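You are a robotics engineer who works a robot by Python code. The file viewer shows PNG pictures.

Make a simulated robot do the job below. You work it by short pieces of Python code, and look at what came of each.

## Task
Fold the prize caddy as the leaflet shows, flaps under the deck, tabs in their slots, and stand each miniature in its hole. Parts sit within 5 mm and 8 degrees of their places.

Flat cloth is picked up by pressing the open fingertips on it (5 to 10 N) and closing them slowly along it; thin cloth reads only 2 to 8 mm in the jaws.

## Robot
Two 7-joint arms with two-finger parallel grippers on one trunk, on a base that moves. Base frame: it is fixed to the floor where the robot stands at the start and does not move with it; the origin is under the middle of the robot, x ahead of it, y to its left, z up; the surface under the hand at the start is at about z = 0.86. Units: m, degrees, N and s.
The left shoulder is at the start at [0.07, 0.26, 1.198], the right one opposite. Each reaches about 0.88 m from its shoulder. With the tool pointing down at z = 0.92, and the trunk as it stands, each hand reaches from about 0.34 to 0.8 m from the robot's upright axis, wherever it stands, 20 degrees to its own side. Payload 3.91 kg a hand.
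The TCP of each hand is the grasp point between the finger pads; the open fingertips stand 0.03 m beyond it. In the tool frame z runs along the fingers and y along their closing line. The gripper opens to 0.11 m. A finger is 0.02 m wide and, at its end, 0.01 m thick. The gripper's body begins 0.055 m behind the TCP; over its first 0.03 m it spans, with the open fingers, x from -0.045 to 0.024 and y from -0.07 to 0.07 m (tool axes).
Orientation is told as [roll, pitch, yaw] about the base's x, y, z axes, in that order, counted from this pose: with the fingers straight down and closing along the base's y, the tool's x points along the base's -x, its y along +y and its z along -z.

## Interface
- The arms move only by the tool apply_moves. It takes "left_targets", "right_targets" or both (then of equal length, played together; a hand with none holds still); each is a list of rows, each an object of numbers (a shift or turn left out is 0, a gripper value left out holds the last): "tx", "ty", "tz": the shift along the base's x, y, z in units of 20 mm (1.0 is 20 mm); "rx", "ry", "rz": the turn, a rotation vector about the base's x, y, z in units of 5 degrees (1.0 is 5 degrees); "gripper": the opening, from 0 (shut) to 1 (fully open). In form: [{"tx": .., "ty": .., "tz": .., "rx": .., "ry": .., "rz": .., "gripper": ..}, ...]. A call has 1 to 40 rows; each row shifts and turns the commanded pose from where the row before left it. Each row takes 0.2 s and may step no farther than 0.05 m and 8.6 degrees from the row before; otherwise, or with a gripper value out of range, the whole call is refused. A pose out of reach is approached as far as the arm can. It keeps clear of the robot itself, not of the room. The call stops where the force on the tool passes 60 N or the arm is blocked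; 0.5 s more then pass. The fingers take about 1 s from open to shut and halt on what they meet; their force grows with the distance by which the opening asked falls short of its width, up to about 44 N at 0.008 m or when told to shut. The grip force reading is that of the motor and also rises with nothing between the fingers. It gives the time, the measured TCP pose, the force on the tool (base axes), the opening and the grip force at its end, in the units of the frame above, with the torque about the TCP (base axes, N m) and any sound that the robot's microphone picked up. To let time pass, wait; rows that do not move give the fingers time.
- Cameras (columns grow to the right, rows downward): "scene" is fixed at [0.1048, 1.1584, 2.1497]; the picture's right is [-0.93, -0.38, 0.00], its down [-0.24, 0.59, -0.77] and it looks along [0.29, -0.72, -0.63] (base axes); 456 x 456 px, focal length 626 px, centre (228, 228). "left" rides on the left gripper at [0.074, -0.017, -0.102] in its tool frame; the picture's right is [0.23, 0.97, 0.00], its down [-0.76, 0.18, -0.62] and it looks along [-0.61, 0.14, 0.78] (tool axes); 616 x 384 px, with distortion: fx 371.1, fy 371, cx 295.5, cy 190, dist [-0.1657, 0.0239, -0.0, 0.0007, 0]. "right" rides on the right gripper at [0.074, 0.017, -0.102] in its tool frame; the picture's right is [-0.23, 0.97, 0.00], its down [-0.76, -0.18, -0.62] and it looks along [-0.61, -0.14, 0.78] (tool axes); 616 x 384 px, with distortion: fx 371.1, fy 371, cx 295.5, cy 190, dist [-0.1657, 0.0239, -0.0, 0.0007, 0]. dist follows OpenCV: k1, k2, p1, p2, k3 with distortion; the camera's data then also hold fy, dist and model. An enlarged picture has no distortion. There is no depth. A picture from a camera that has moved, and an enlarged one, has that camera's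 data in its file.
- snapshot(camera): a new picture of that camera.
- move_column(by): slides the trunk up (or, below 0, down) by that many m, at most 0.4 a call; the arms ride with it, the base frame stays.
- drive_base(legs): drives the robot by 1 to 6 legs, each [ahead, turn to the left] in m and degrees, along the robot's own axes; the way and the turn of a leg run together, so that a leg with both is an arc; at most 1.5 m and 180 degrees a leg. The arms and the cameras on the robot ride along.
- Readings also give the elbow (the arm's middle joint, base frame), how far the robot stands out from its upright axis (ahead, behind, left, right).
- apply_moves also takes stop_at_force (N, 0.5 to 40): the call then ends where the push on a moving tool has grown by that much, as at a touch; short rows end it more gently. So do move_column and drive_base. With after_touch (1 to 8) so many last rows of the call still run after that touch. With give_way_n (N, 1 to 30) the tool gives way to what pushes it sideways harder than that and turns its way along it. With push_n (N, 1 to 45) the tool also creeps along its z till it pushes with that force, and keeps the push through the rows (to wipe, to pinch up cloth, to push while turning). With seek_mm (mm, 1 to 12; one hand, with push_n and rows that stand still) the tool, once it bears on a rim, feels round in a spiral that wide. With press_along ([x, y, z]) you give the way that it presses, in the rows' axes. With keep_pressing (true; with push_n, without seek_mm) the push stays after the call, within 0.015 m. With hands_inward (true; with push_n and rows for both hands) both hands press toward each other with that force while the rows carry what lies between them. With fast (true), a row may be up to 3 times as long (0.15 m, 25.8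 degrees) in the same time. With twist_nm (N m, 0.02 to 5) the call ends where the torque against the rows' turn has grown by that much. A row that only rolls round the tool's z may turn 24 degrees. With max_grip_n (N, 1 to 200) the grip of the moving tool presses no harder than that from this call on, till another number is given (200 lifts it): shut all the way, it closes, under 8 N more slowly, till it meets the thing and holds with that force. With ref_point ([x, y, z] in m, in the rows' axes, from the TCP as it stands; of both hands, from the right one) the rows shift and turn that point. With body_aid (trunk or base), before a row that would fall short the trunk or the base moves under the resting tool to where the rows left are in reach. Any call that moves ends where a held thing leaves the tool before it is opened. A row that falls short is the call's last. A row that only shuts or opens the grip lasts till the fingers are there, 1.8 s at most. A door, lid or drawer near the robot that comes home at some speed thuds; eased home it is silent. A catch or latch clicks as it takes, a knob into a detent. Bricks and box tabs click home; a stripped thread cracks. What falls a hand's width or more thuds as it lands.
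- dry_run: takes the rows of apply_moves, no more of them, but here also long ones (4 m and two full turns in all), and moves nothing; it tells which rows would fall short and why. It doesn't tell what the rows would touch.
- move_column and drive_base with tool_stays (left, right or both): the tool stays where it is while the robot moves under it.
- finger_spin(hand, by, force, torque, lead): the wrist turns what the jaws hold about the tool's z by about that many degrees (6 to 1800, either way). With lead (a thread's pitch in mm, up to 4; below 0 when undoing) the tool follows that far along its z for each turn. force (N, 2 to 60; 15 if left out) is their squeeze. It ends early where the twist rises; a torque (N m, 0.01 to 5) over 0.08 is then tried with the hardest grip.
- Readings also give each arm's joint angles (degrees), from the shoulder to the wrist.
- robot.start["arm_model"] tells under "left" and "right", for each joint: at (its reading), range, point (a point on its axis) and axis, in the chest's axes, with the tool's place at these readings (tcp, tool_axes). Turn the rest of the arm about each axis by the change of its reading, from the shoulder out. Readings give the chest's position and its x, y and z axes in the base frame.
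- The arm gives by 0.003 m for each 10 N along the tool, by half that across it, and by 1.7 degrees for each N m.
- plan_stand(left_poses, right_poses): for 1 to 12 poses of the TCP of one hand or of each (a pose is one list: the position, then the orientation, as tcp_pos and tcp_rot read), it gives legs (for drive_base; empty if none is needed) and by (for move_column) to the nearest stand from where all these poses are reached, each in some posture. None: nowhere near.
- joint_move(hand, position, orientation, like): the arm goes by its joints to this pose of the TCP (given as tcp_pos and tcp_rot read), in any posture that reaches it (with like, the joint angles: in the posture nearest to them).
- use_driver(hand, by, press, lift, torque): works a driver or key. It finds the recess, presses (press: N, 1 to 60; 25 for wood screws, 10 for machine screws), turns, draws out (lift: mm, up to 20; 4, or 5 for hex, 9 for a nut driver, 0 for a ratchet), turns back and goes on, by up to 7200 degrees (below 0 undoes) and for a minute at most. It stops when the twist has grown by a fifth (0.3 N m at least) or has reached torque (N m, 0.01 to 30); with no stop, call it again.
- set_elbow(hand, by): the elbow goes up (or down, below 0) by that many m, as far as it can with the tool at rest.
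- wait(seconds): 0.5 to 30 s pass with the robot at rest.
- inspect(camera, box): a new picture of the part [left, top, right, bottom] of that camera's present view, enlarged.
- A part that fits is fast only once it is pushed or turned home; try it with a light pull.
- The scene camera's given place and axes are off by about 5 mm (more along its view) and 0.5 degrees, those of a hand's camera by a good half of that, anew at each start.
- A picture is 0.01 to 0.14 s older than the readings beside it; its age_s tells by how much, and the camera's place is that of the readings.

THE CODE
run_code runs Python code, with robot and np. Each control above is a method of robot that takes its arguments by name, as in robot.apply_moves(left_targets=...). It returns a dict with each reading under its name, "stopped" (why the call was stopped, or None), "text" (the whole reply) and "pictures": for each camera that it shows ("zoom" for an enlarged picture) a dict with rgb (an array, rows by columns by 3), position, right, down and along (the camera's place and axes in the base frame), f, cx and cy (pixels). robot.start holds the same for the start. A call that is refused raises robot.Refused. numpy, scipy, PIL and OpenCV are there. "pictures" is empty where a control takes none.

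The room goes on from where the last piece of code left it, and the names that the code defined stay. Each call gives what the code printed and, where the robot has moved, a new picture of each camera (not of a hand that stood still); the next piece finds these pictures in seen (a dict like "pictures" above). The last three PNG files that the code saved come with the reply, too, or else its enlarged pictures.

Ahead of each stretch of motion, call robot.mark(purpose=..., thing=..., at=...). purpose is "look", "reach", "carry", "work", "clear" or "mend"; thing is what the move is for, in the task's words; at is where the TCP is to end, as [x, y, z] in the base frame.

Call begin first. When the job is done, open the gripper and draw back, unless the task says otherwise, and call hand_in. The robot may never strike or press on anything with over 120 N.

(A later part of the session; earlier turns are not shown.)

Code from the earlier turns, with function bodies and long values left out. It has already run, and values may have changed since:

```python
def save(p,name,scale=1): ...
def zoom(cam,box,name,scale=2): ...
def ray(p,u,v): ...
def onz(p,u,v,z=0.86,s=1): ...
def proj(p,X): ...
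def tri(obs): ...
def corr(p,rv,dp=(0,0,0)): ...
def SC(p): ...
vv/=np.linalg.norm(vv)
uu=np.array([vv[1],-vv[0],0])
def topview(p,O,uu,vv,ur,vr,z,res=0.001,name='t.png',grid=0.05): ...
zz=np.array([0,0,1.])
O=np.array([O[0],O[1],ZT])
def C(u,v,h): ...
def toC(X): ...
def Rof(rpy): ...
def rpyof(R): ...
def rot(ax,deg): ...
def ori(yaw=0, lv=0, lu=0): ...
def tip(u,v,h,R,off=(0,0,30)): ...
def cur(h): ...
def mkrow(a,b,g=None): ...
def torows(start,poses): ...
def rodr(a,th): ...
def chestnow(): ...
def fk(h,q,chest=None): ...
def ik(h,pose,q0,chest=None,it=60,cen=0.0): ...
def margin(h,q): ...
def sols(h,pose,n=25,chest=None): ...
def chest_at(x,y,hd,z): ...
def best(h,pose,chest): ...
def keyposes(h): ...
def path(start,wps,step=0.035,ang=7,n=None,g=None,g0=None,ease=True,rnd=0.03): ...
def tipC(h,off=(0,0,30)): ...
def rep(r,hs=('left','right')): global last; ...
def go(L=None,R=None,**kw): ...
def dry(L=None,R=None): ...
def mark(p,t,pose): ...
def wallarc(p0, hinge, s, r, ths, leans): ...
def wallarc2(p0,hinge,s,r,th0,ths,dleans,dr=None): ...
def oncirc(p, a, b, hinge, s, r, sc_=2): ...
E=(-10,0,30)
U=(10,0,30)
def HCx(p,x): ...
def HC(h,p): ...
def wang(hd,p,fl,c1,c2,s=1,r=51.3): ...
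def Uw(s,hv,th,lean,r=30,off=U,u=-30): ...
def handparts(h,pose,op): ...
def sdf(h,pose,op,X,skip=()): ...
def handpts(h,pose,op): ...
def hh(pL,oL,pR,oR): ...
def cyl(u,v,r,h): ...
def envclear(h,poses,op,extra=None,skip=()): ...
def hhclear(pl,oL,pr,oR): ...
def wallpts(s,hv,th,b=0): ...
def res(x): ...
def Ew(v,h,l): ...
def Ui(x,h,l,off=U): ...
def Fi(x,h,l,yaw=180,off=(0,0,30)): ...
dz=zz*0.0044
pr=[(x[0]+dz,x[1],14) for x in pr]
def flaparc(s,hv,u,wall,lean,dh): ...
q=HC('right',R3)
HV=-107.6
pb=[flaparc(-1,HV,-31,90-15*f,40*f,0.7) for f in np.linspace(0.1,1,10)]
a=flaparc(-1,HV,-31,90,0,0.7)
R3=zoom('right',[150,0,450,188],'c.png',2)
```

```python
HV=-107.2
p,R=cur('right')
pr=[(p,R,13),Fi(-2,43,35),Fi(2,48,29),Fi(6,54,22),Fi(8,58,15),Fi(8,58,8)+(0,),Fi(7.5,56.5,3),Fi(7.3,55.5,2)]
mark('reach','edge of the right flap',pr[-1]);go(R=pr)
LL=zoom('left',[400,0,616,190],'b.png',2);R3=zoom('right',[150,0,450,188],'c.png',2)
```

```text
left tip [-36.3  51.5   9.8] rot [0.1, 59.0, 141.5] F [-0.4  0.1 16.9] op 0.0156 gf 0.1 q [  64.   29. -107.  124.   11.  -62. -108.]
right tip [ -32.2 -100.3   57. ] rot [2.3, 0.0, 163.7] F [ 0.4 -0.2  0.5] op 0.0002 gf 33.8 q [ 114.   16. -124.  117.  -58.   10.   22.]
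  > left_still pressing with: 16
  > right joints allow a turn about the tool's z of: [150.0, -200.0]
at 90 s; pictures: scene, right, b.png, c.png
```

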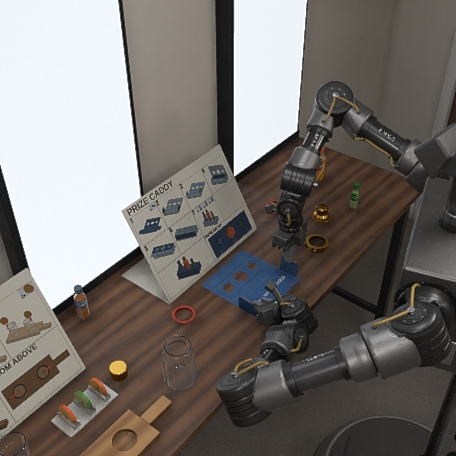

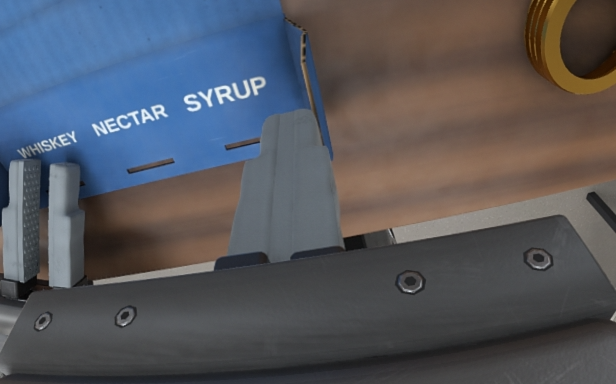

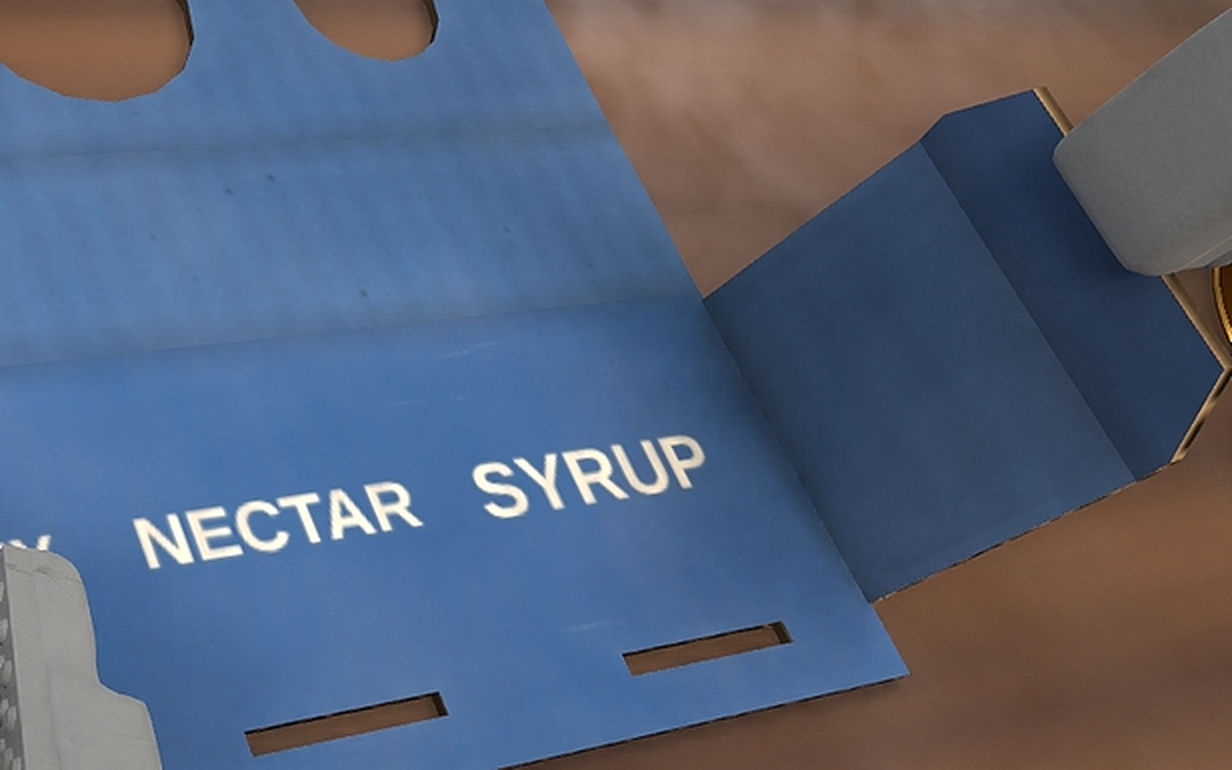

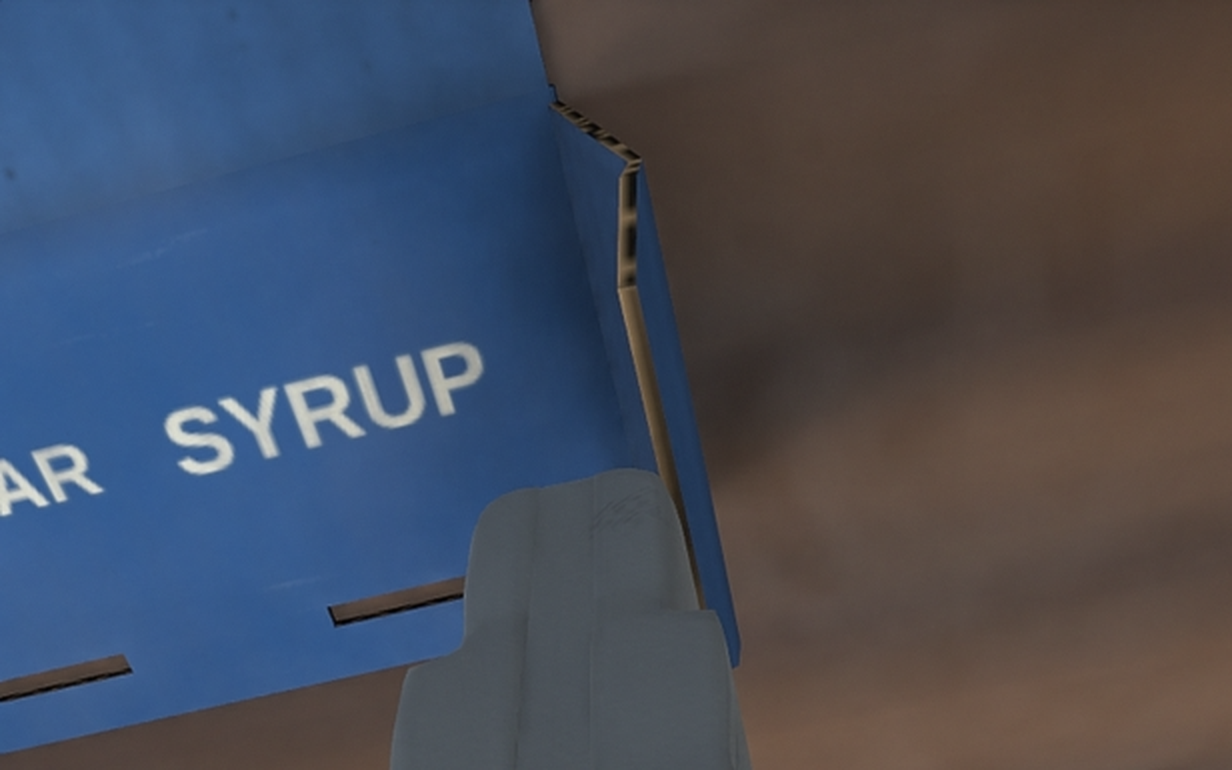

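```python
def wallflap(hd,p,hpx,cpx,tpx,s):
    q=HC(hd,p);h=onz(q,*hpx,z=0.8616,s=2);hu=toC(h)[0]
    a=min(oncirc(q,*cpx,h,s,36.5),key=lambda x:min(abs(x[1]-0),abs(x[1]+61)))
    c=h+(s*vv*np.cos(np.radians(a[0]))+zz*np.sin(np.radians(a[0])))*0.0365
    print('hinge',np.round(toC(h),1),'wall',a,'flap abs',oncirc(q,*tpx,c,s,15))
wallflap('right',R3,(552,105),(626,165),(618,288),-1)
wallflap('left',LL,(909,674),(921,140),(1031,89),-1)
pr=[Fi(2,56,3),Fi(1,54.3,4),Fi(3.5,52.5,5),Fi(8,51,6),Fi(12,49,7),Fi(15,46,8),Fi(16.5,42.5,8),Fi(17,39.5,8)]
mark('work','fold in the right flap',pr[-1]);go(R=pr+[pr[-1]]*2,stop_at_force=20)
LL=zoom('left',[400,0,616,190],'b.png',2);R3=zoom('right',[150,0,450,188],'c.png',2)
```

```text
hinge [  -0.1 -105.8    1.6] wall (78.1, 0.4) flap abs [(-105.1, -16.4), (101.4, -6.4)]
hinge [ -73.  -102.5    1.6] wall (87.9, -4.1) flap abs [(27.3, -2.9), (104.1, -10.6)]
left tip [-36.3  51.5   9.8] rot [0.1, 59.0, 141.5] F [ 0.3  0.6 15.3] op 0.0156 gf 0.0 q [  64.   29. -107.  124.   11.  -62. -108.]
right tip [-30.  -92.   40.4] rot [8.3, -0.1, 163.6] F [0.1 0.5 0.4] op 0.0002 gf 34.1 q [ 113.    9. -126.  111.  -60.   14.   23.]
  > left_mean force: [0.4, 0.26, 15.8]
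  > left_still pressing with: 16
  > right_mean force: [0.38, -0.45, -0.07]
  > right joints allow a turn about the tool's z of: [150.0, -200.0]
at 92 s; pictures: scene, right, b.png, c.png
```

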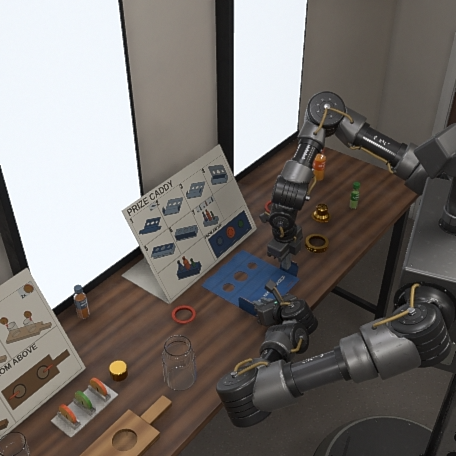

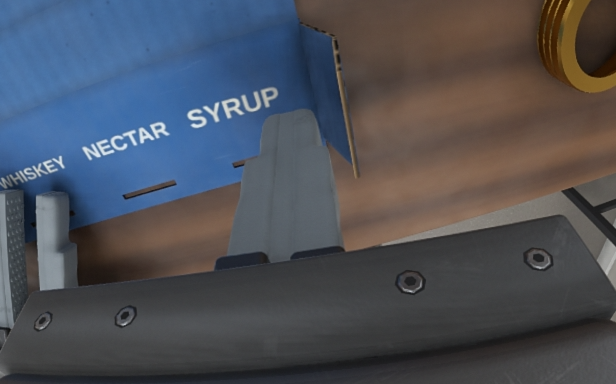

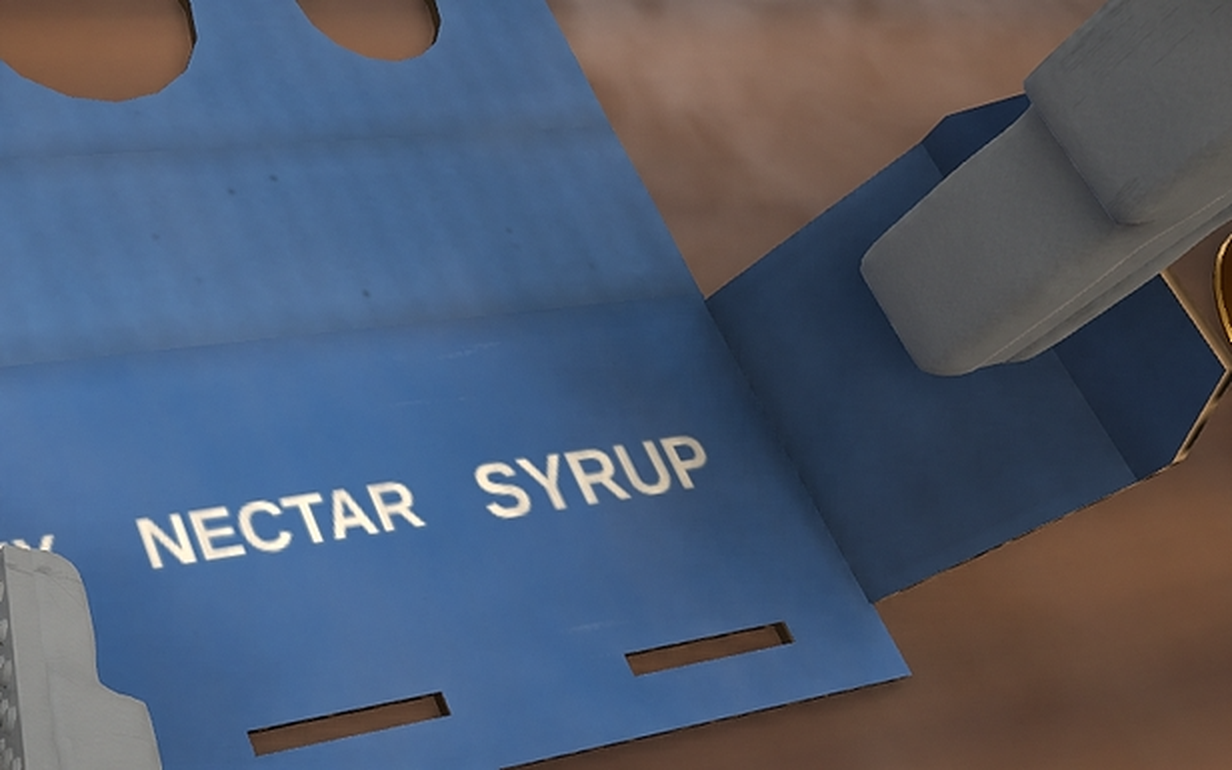

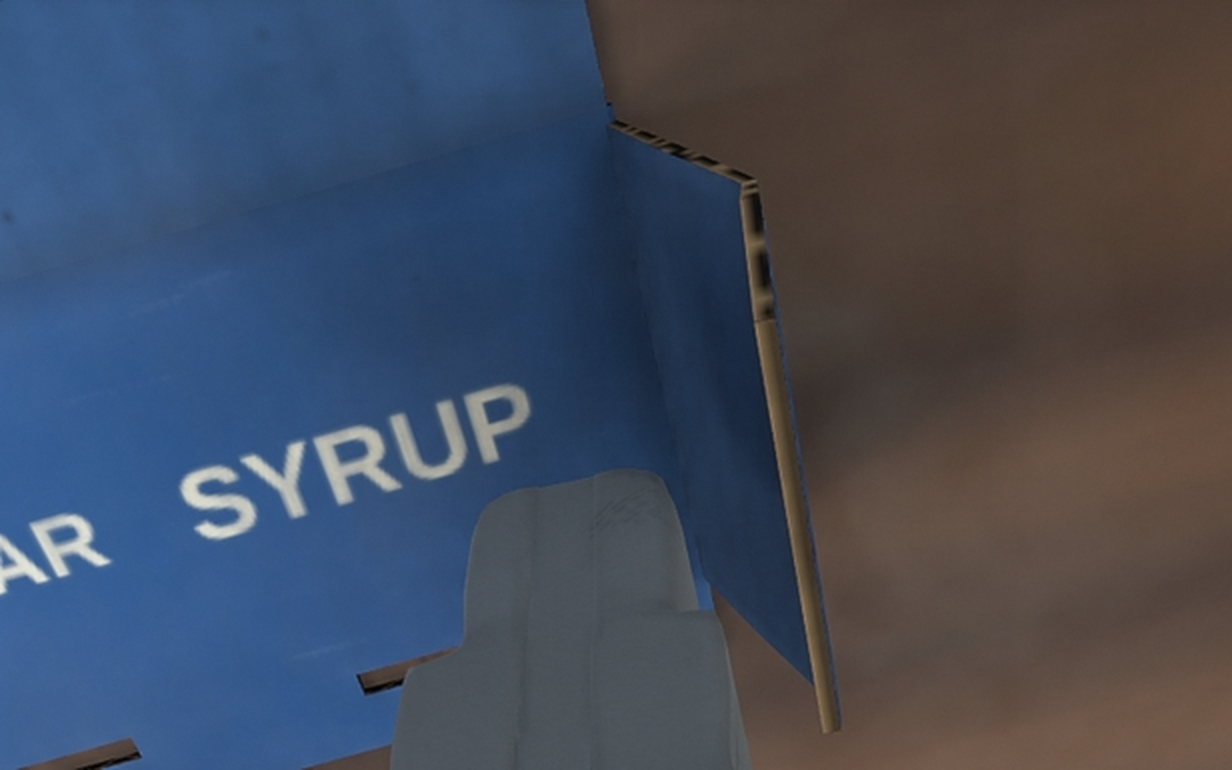

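```python
HV=-106.2
pr=[Fi(14,47,7),Fi(10,55,5),Fi(2,58.5,4),Fi(-5,57.5,3),Fi(-7,55,3)]
mark('mend','edge of the right flap',pr[-1]);go(R=pr)
R3=zoom('right',[150,0,450,188],'a.png',2)
pr=[Fi(-6.3,52.5,3),Fi(-4,50.2,4),Fi(1,48.5,5),Fi(6,47,6)]
mark('work','fold in the right flap',pr[-1]);go(R=pr+[pr[-1]]*2,stop_at_force=20)
LL=zoom('left',[400,0,616,190],'b.png',2);R3=zoom('right',[150,0,450,188],'c.png',2)
```

```text
left tip [-36.2  51.4   9.8] rot [0.1, 59.0, 141.5] F [-0.9  0.  15.8] op 0.0156 gf 0.1 q [  64.   29. -107.  124.   11.  -62. -108.]
right tip [ -32.6 -111.6   53.1] rot [3.0, 0.0, 163.7] F [-0.3  0.5 -0.1] op 0.0002 gf 34.1 q [ 114.   17. -125.  118.  -58.   10.   22.]
  > left_still pressing with: 16
  > right joints allow a turn about the tool's z of: [150.0, -190.0]
left tip [-36.3  51.6   9.8] rot [0.1, 59.0, 141.5] F [-0.3  0.7 16.3] op 0.0156 gf 0.0 q [  64.   29. -107.  124.   11.  -62. -108.]
right tip [ -29.9 -100.6   47.6] rot [5.9, 0.0, 163.6] F [2.1 0.3 2.9] op 0.0002 gf 34.1 q [ 114.   13. -125.  114.  -60.   12.   22.]
  > left_mean force: [-0.09, 0.23, 16.04]
  > left_still pressing with: 16
  > right_mean force: [1.3, 0.12, 1.99]
  > right joints allow a turn about the tool's z of: [150.0, -200.0]
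at 95 s; pictures: scene, right, a.png, b.png, c.png
```

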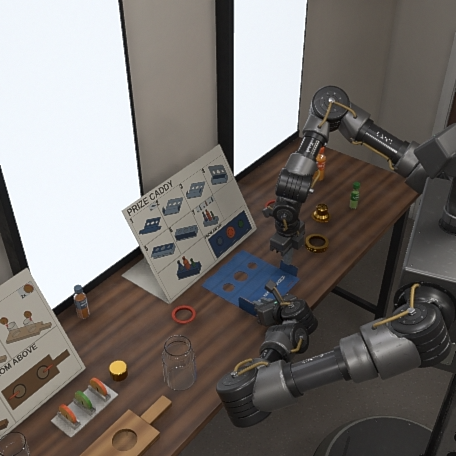

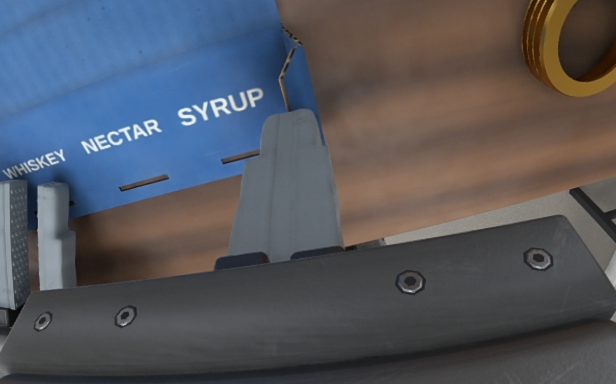

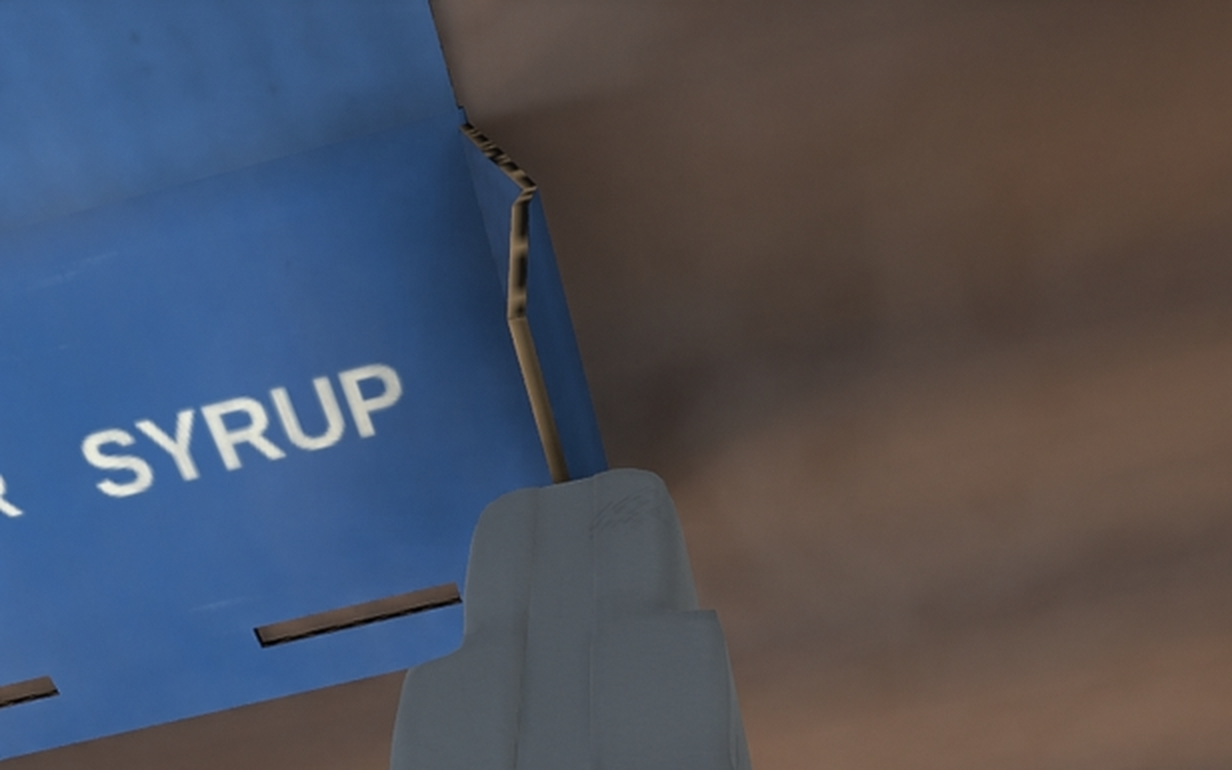

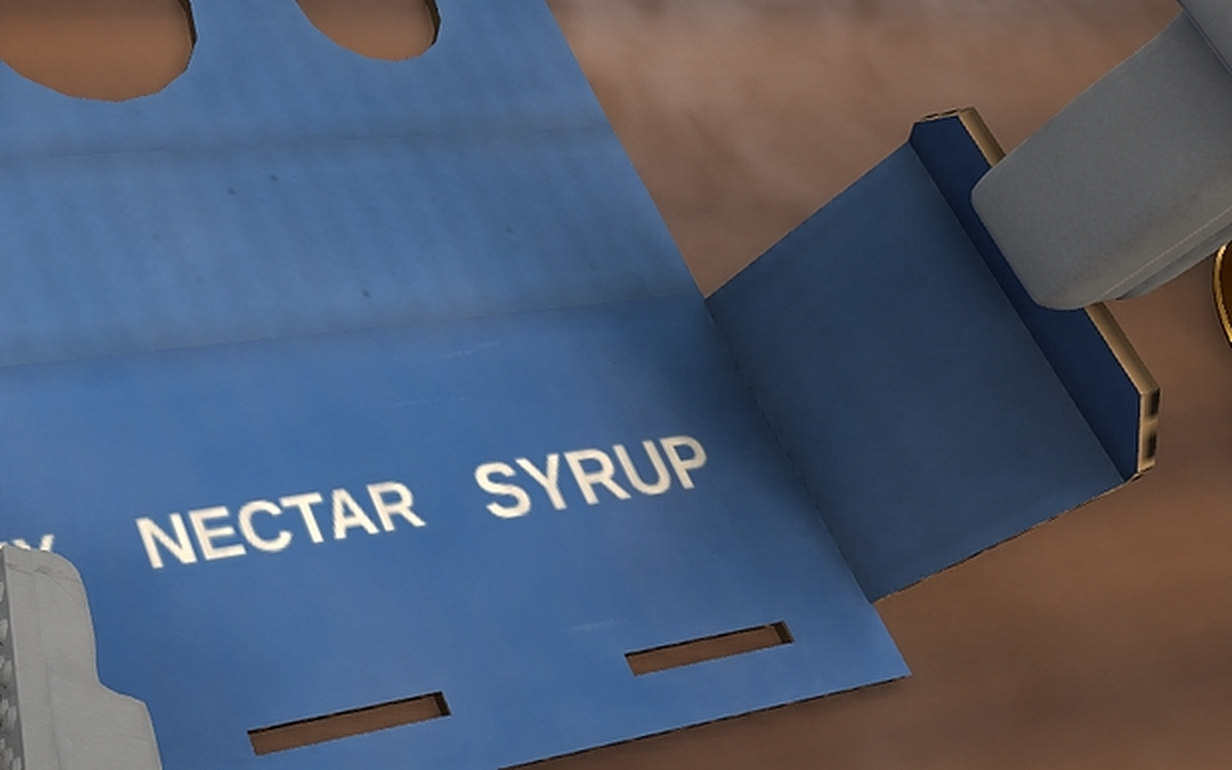

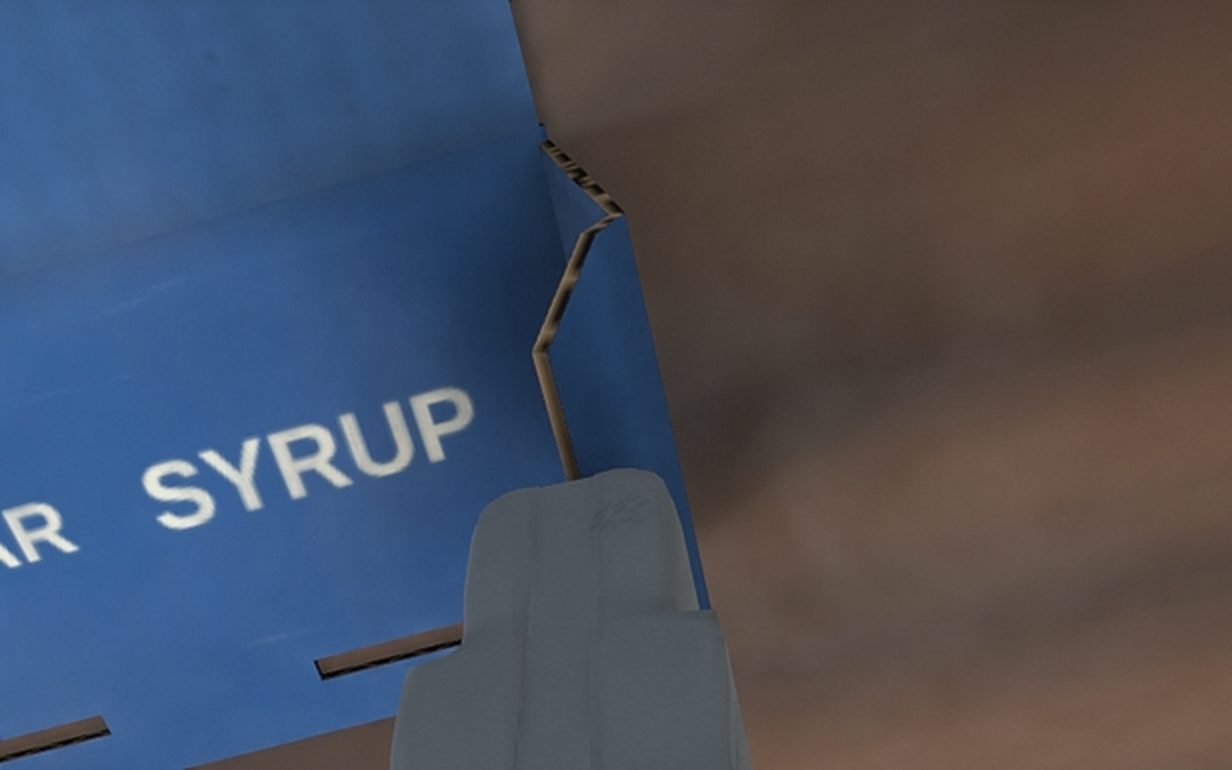

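```python
wallflap('right',R3,(542,145),(607,213),(533,353),-1)
pr=[Fi(11.6,44.5,9),Fi(16.4,40.5,13),Fi(18.8,36,18),Fi(19.3,32,23),Fi(18.4,29.6,25),Fi(16.8,27.4,25)]
mark('work','fold in the right flap',pr[-1]);go(R=pr+[pr[-1]]*2,stop_at_force=12)
LL=zoom('left',[400,0,616,190],'b.png',2);R3=zoom('right',[150,0,450,188],'c.png',2)
```

```text
hinge [   0.4 -106.     1.6] wall (83.1, 1.4) flap abs [(-136.2, -13.9), (131.9, -6.0)]
left tip [-36.4  51.6   9.8] rot [0.0, 59.0, 141.4] F [-0.1  0.2 15.6] op 0.0156 gf 0.0 q [  64.   29. -107.  124.   11.  -62. -108.]
right tip [-30.8 -90.7  27.4] rot [25.2, 0.1, 163.6] F [-0.5 -0.5  2.6] op 0.0002 gf 34.2 q [ 110.   -6. -131.   99.  -69.   24.   21.]
  > left_mean force: [0.25, 0.04, 15.22]
  > left_still pressing with: 16
  > right_mean force: [-0.65, 1.07, 3.14]
  > right joints allow a turn about the tool's z of: [150.0, -200.0]
at 97 s; pictures: scene, right, b.png, c.png
```

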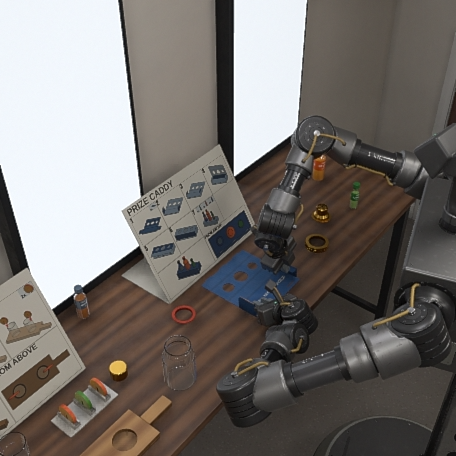

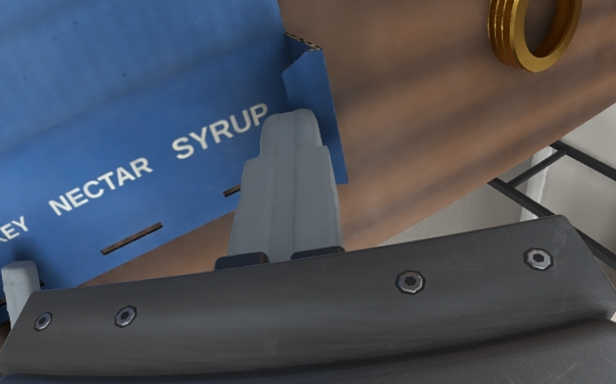

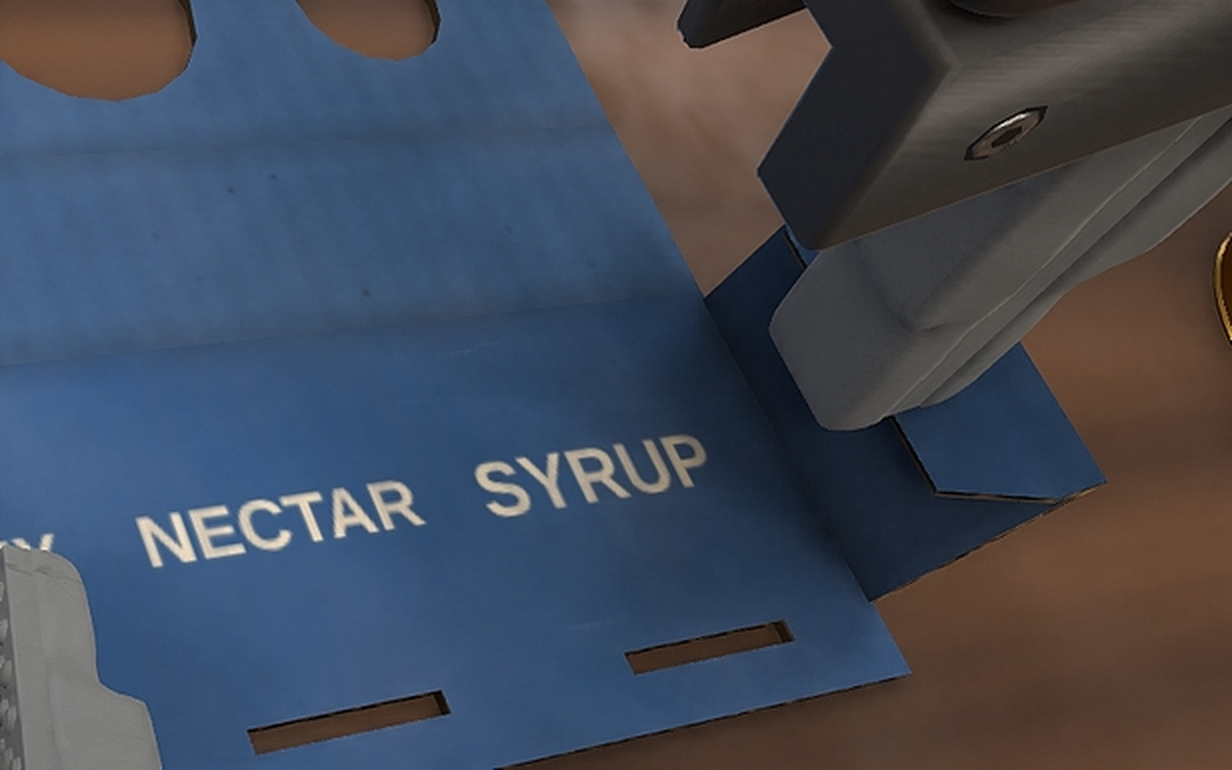

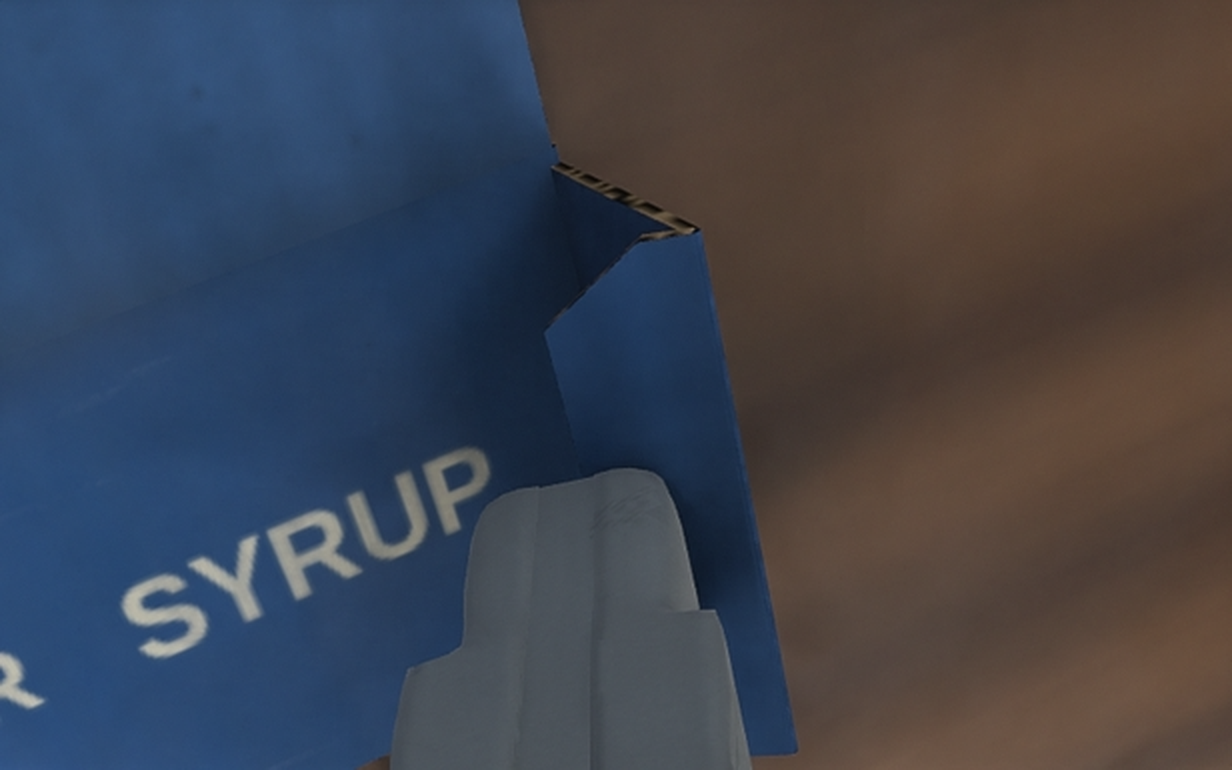

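```python
wallflap('right',R3,(552,168),(672,231),(549,326),-1)
t=tip(71,-91,7,ori(180))
pr=[Fi(19,31,23),Fi(22,36,20),Fi(24,42,17),Fi(25,50,13),tip(-22,-81,60,ori(180,9))+(41,)]
pr+=path(pr[-1],[tip(30,-86,58,ori(180,2)),tip(66,-91,30,ori(180)),t],step=0.022,rnd=0.015)
envclear('right',pr,41);hhclear([cur('left')],16,pr,41)
if dry(R=pr):
    mark('reach','deck of the caddy',t);go(R=pr)
LL=zoom('left',[400,0,616,190],'b.png',2);R3=zoom('right',[130,30,470,242],'c.png',2)
topview(HC('right',R3),O,uu,vv,(0.02,0.12),(-0.13,-0.03),0.8612,res=0.000125,name='t.png',grid=0.01)
```

```text
hinge [  -0.3 -105.9    1.6] wall (95.5, 0.8) flap abs [(-128.9, -7.3), (164.9, -1.5)]
right clear {}
hands (56, 'finger', 'body', 0)
dry: every row is in reach
left tip [-36.1  51.4   9.8] rot [0.0, 59.0, 141.4] F [-0.4  0.2 15.5] op 0.0156 gf 0.2 q [  64.   29. -107.  124.   11.  -62. -108.]
right tip [ 71.3 -90.    7.3] rot [0.0, 0.1, 163.9] F [-0.3  0.4  0.1] op 0.041 gf 0.1 q [ 105.   16. -126.   92.  -58.   13.    1.]
  > left_still pressing with: 16
  > right joints allow a turn about the tool's z of: [180.0, -180.0]
at 100 s; pictures: scene, right, b.png, c.png, t.png
```

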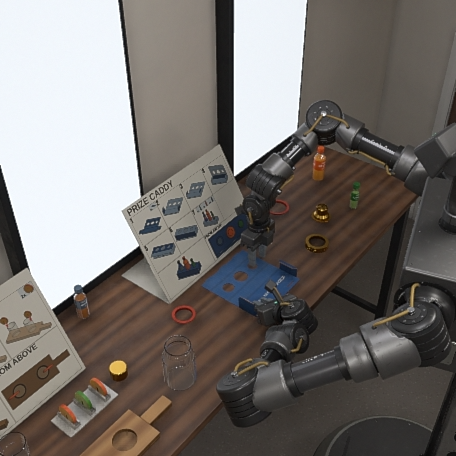

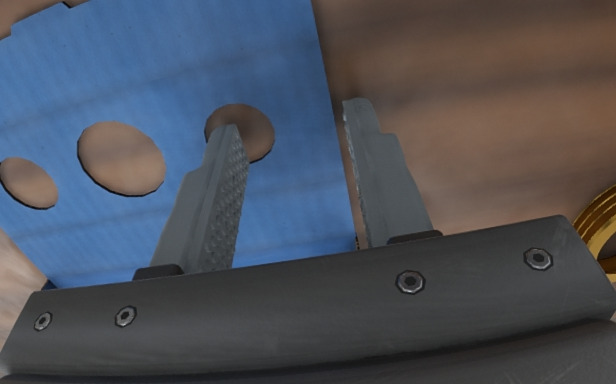

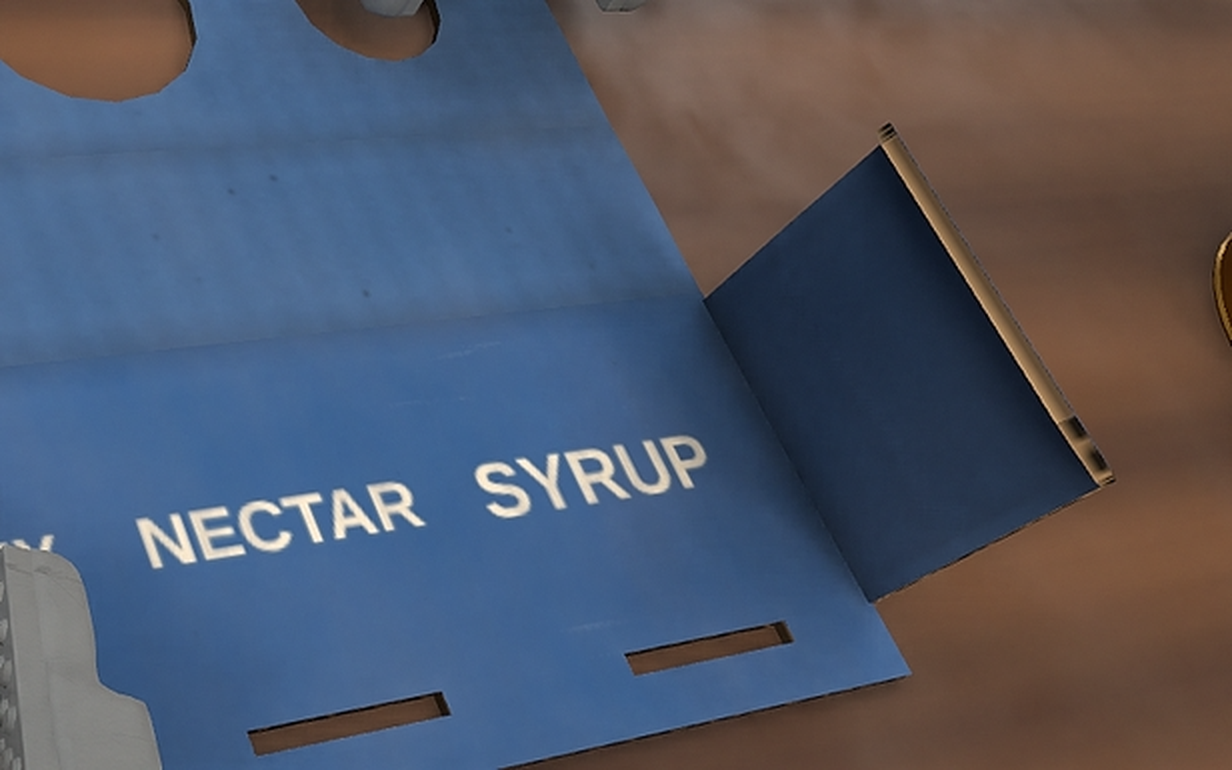

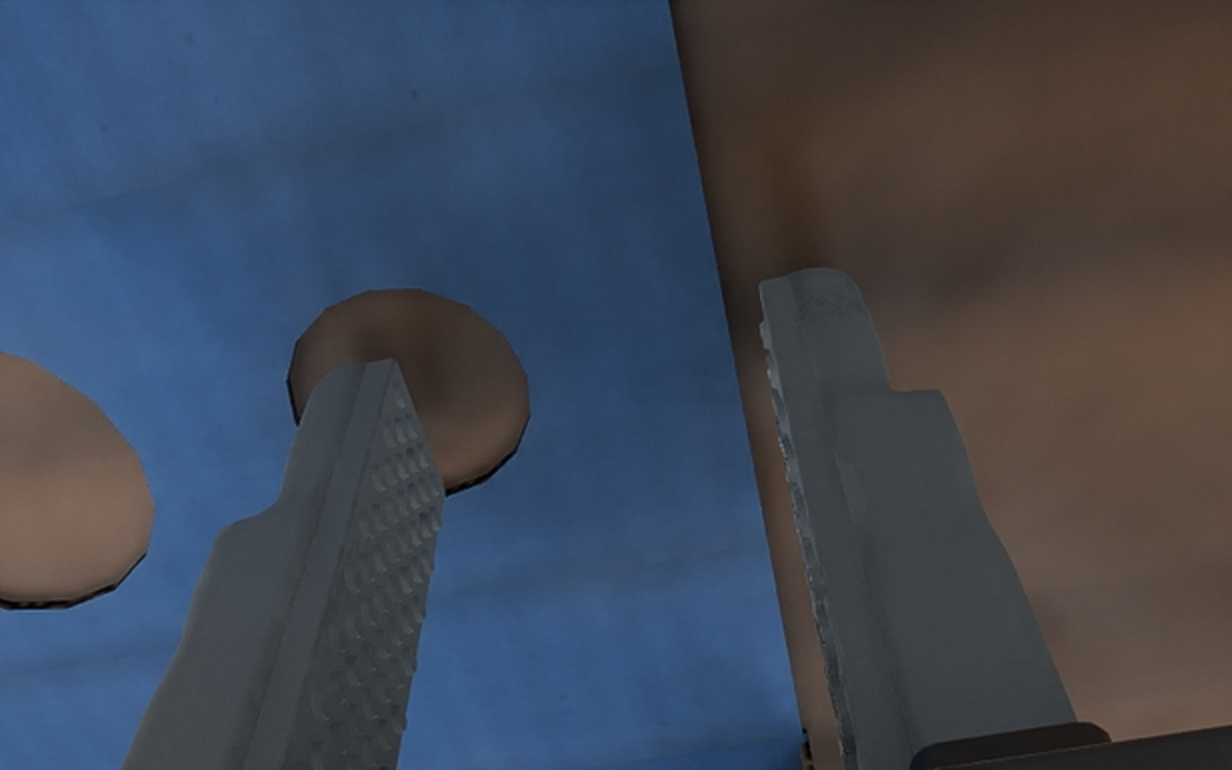

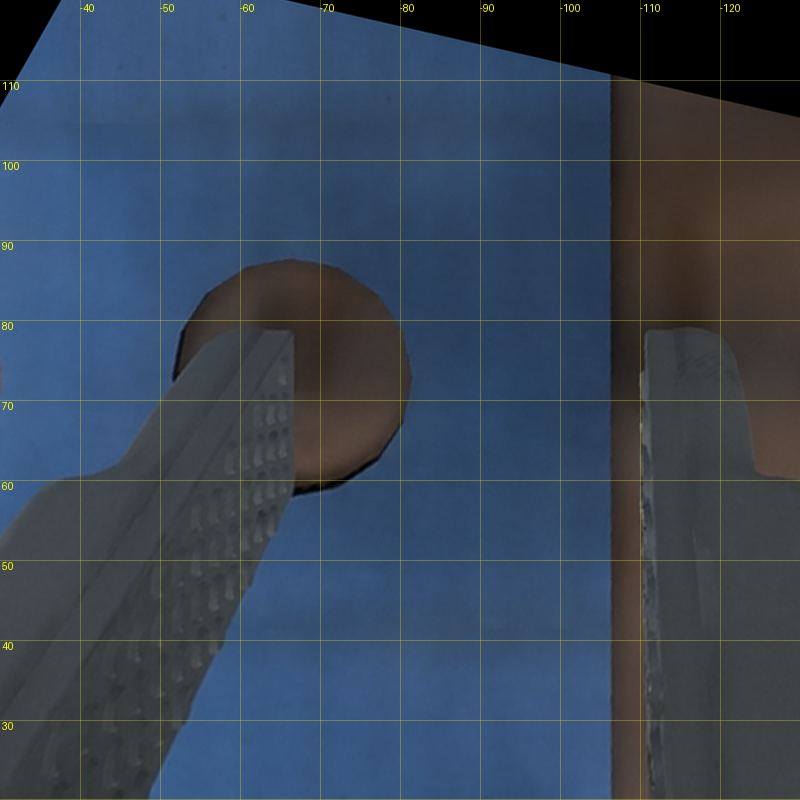

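```python
wallflap('left',LL,(910,674),(1098,488),(1060,428),-1)
t=tip(72.6,-91.8,1.0,ori(180))
mark('reach','deck of the caddy',t)
go(R=[tip(72.6,-91.8,4,ori(180)),t])
rep(robot.apply_moves(right_targets=[{}]*5,push_n=4),['right'])
if tipC('right')[2]<0.6:
    rep(robot.apply_moves(right_targets=[{'gripper':0.15},{},{}],max_grip_n=16),['right'])
R3=zoom('right',[130,30,470,242],'c.png',2);S8=SC(zoom('scene',[235,245,315,325],'b.png',2))
```

```text
hinge [ -72.8 -102.7    1.6] wall (98.8, -61.3) flap abs [(-28.4, -48.8), (151.9, -55.3)]
left tip [-36.1  51.5   9.8] rot [0.0, 59.0, 141.4] F [ 1.1  0.2 15.4] op 0.0156 gf 0.1 q [  64.   29. -107.  124.   11.  -62. -108.]
right tip [ 70.7 -91.7   0.8] rot [0.1, 0.1, 163.9] F [-0.5  0.3 -0.1] op 0.041 gf 0.1 q [ 104.   16. -126.   92.  -58.   12.    1.]
  > left_still pressing with: 16
  > right joints allow a turn about the tool's z of: [180.0, -180.0]
right tip [ 72.8 -92.4  -0.1] rot [0.0, 0.1, 163.9] F [ 0.4 -1.2  4. ] op 0.0409 gf 0.0 q [ 104.   16. -126.   91.  -58.   12.    1.]
  > left_mean force: [0.53, -0.14, 15.33]
  > left_still pressing with: 16
  > right_mean force: [-0.35, -0.72, 3.07]
  > right joints allow a turn about the tool's z of: [180.0, -180.0]
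right tip [ 72.4 -92.8  -0.1] rot [-0.1, 0.0, 163.6] F [ 0.6 -0.8  3.5] op 0.0281 gf 13.1 q [ 104.   16. -126.   92.  -58.   12.    1.]
  > left_mean force: [-0.03, -0.07, 15.35]
  > left_still pressing with: 16
  > right_mean force: [-0.13, -1.48, 3.64]
  > right joints allow a turn about the tool's z of: [180.0, -180.0]
at 104 s; pictures: scene, right, c.png, b.png
```

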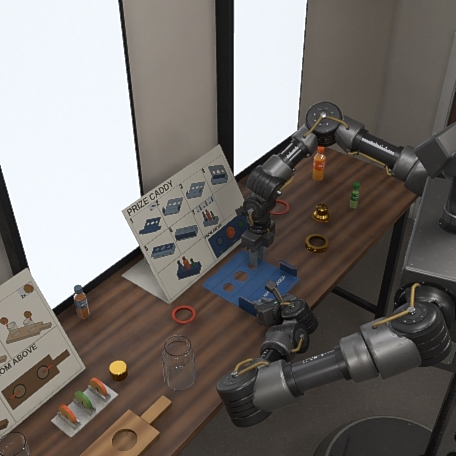

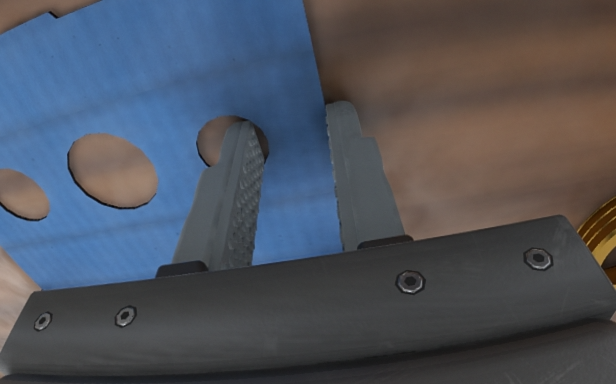

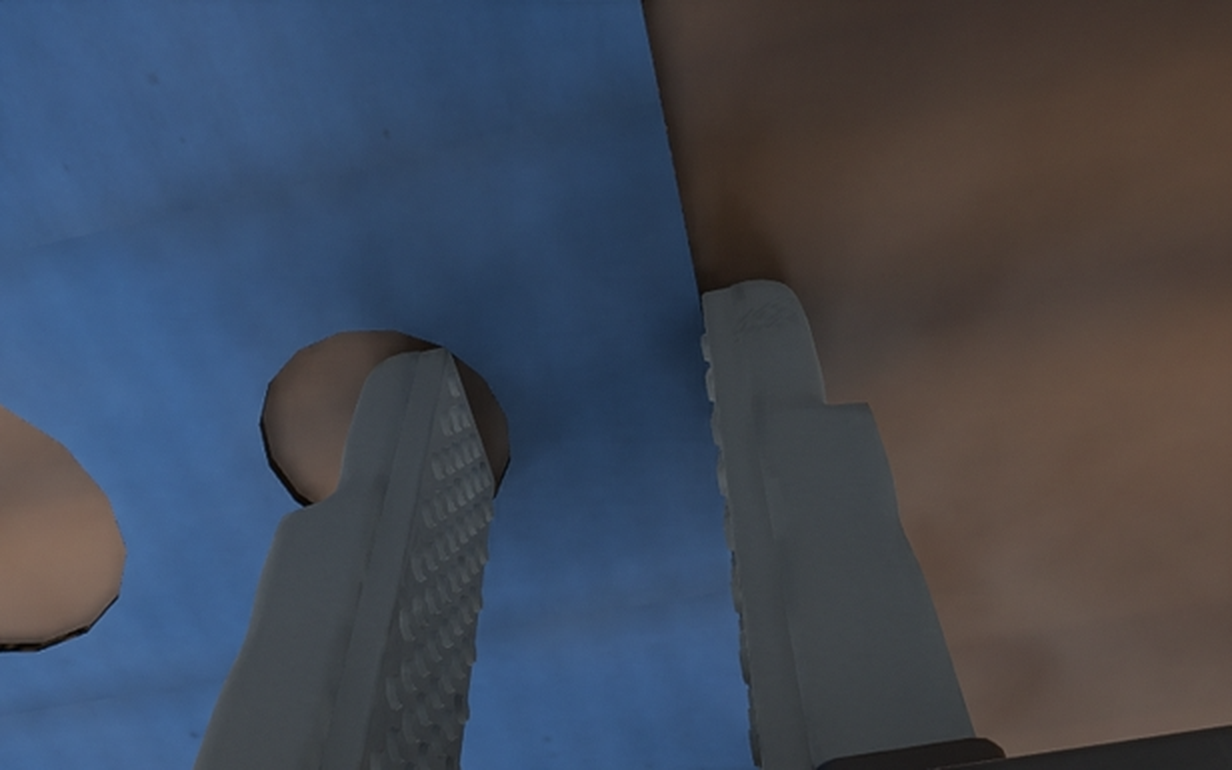

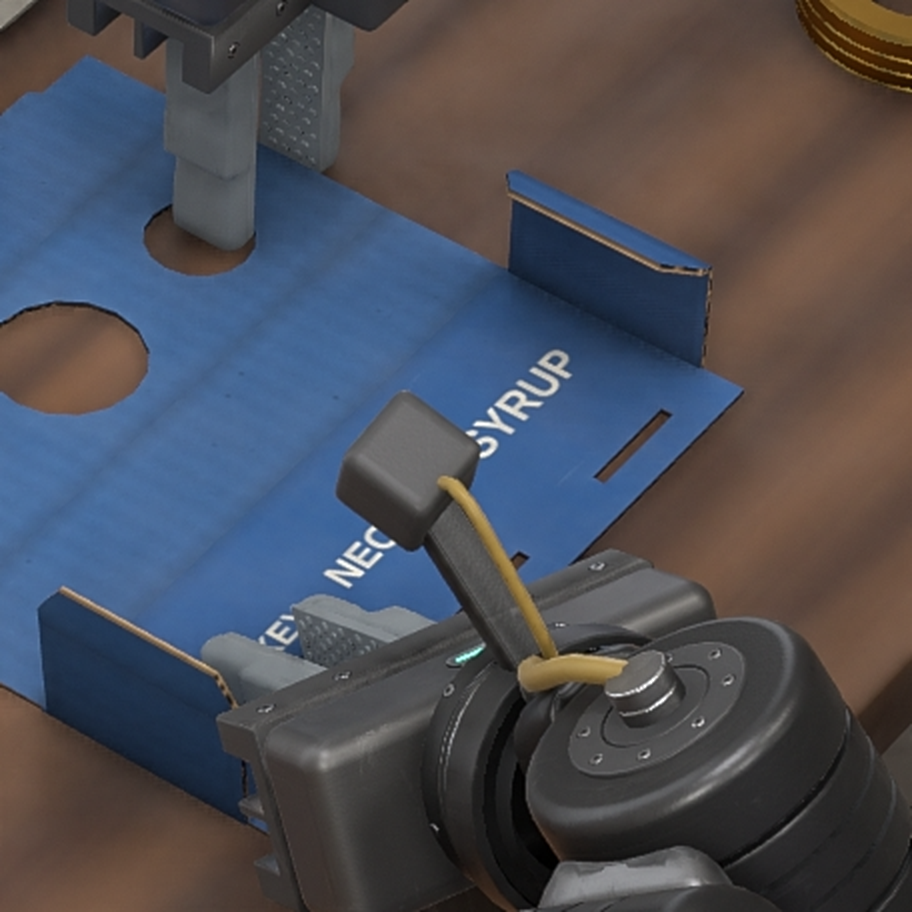

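```python
def flaparcL(hv,wall,lean,lu=-15,dh=0,u=-40):
    t=np.radians(wall);l=np.radians(lean);x=-36.5*np.cos(t)+2*np.sin(l)-0.8*np.cos(l);h=1.6+dh+36.5*np.sin(t)+2*np.cos(l)+0.8*np.sin(l)
    return tip(u,hv-x,h,ori(180,-lean,lu),off=E)
a=tip(-40,99,60,ori(180,0,-15),off=E)
pl=path(cur('left'),[tip(-42,54,38,rot(zz,-18)@ori(180,0,-48),off=E),tip(-41,62,74,rot(zz,-8)@ori(180,0,-30),off=E),tip(-40,96,74,ori(180,0,-17),off=E),(a[0]+zz*.003,a[1])],step=0.018,rnd=0.012)
pb=[flaparcL(96,86-8*f,-4+42*f) for f in np.linspace(0,1,11)]
envclear('left',pl,16,dict(wall=wallpts(1,96,86)));hhclear(pl+pb,16,[cur('right')],28)
if dry(L=pl+pb):
    mark('reach','flap of the left end wall',a);go(L=pl);print(tipC('left',E))
    LL=zoom('left',[160,0,460,188],'b.png',2)
```

```text
left clear {'wall': (11, 'finger', 0), 'table': (22, 'box', 0)}
hands (49, 'cam', 'body', 21)
dry: every row is in reach
left tip [-31.5  99.2  57.5] rot [-0.2, 14.0, 163.5] F [ 0.  -0.8  0.2] op 0.0156 gf 0.2 q [ 102.    8. -106.  106.  -71.   -6.   -8.]
right tip [ 73.5 -90.9   0.2] rot [0.0, 0.0, 163.6] F [-1.6  0.5  5.4] op 0.0281 gf 13.2 q [ 104.   16. -126.   92.  -58.   12.    1.]
  > left joints allow a turn about the tool's z of: [170.0, -180.0]
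[-41.1817  99.2254  55.0721]
at 107 s; pictures: scene, left, b.png
```

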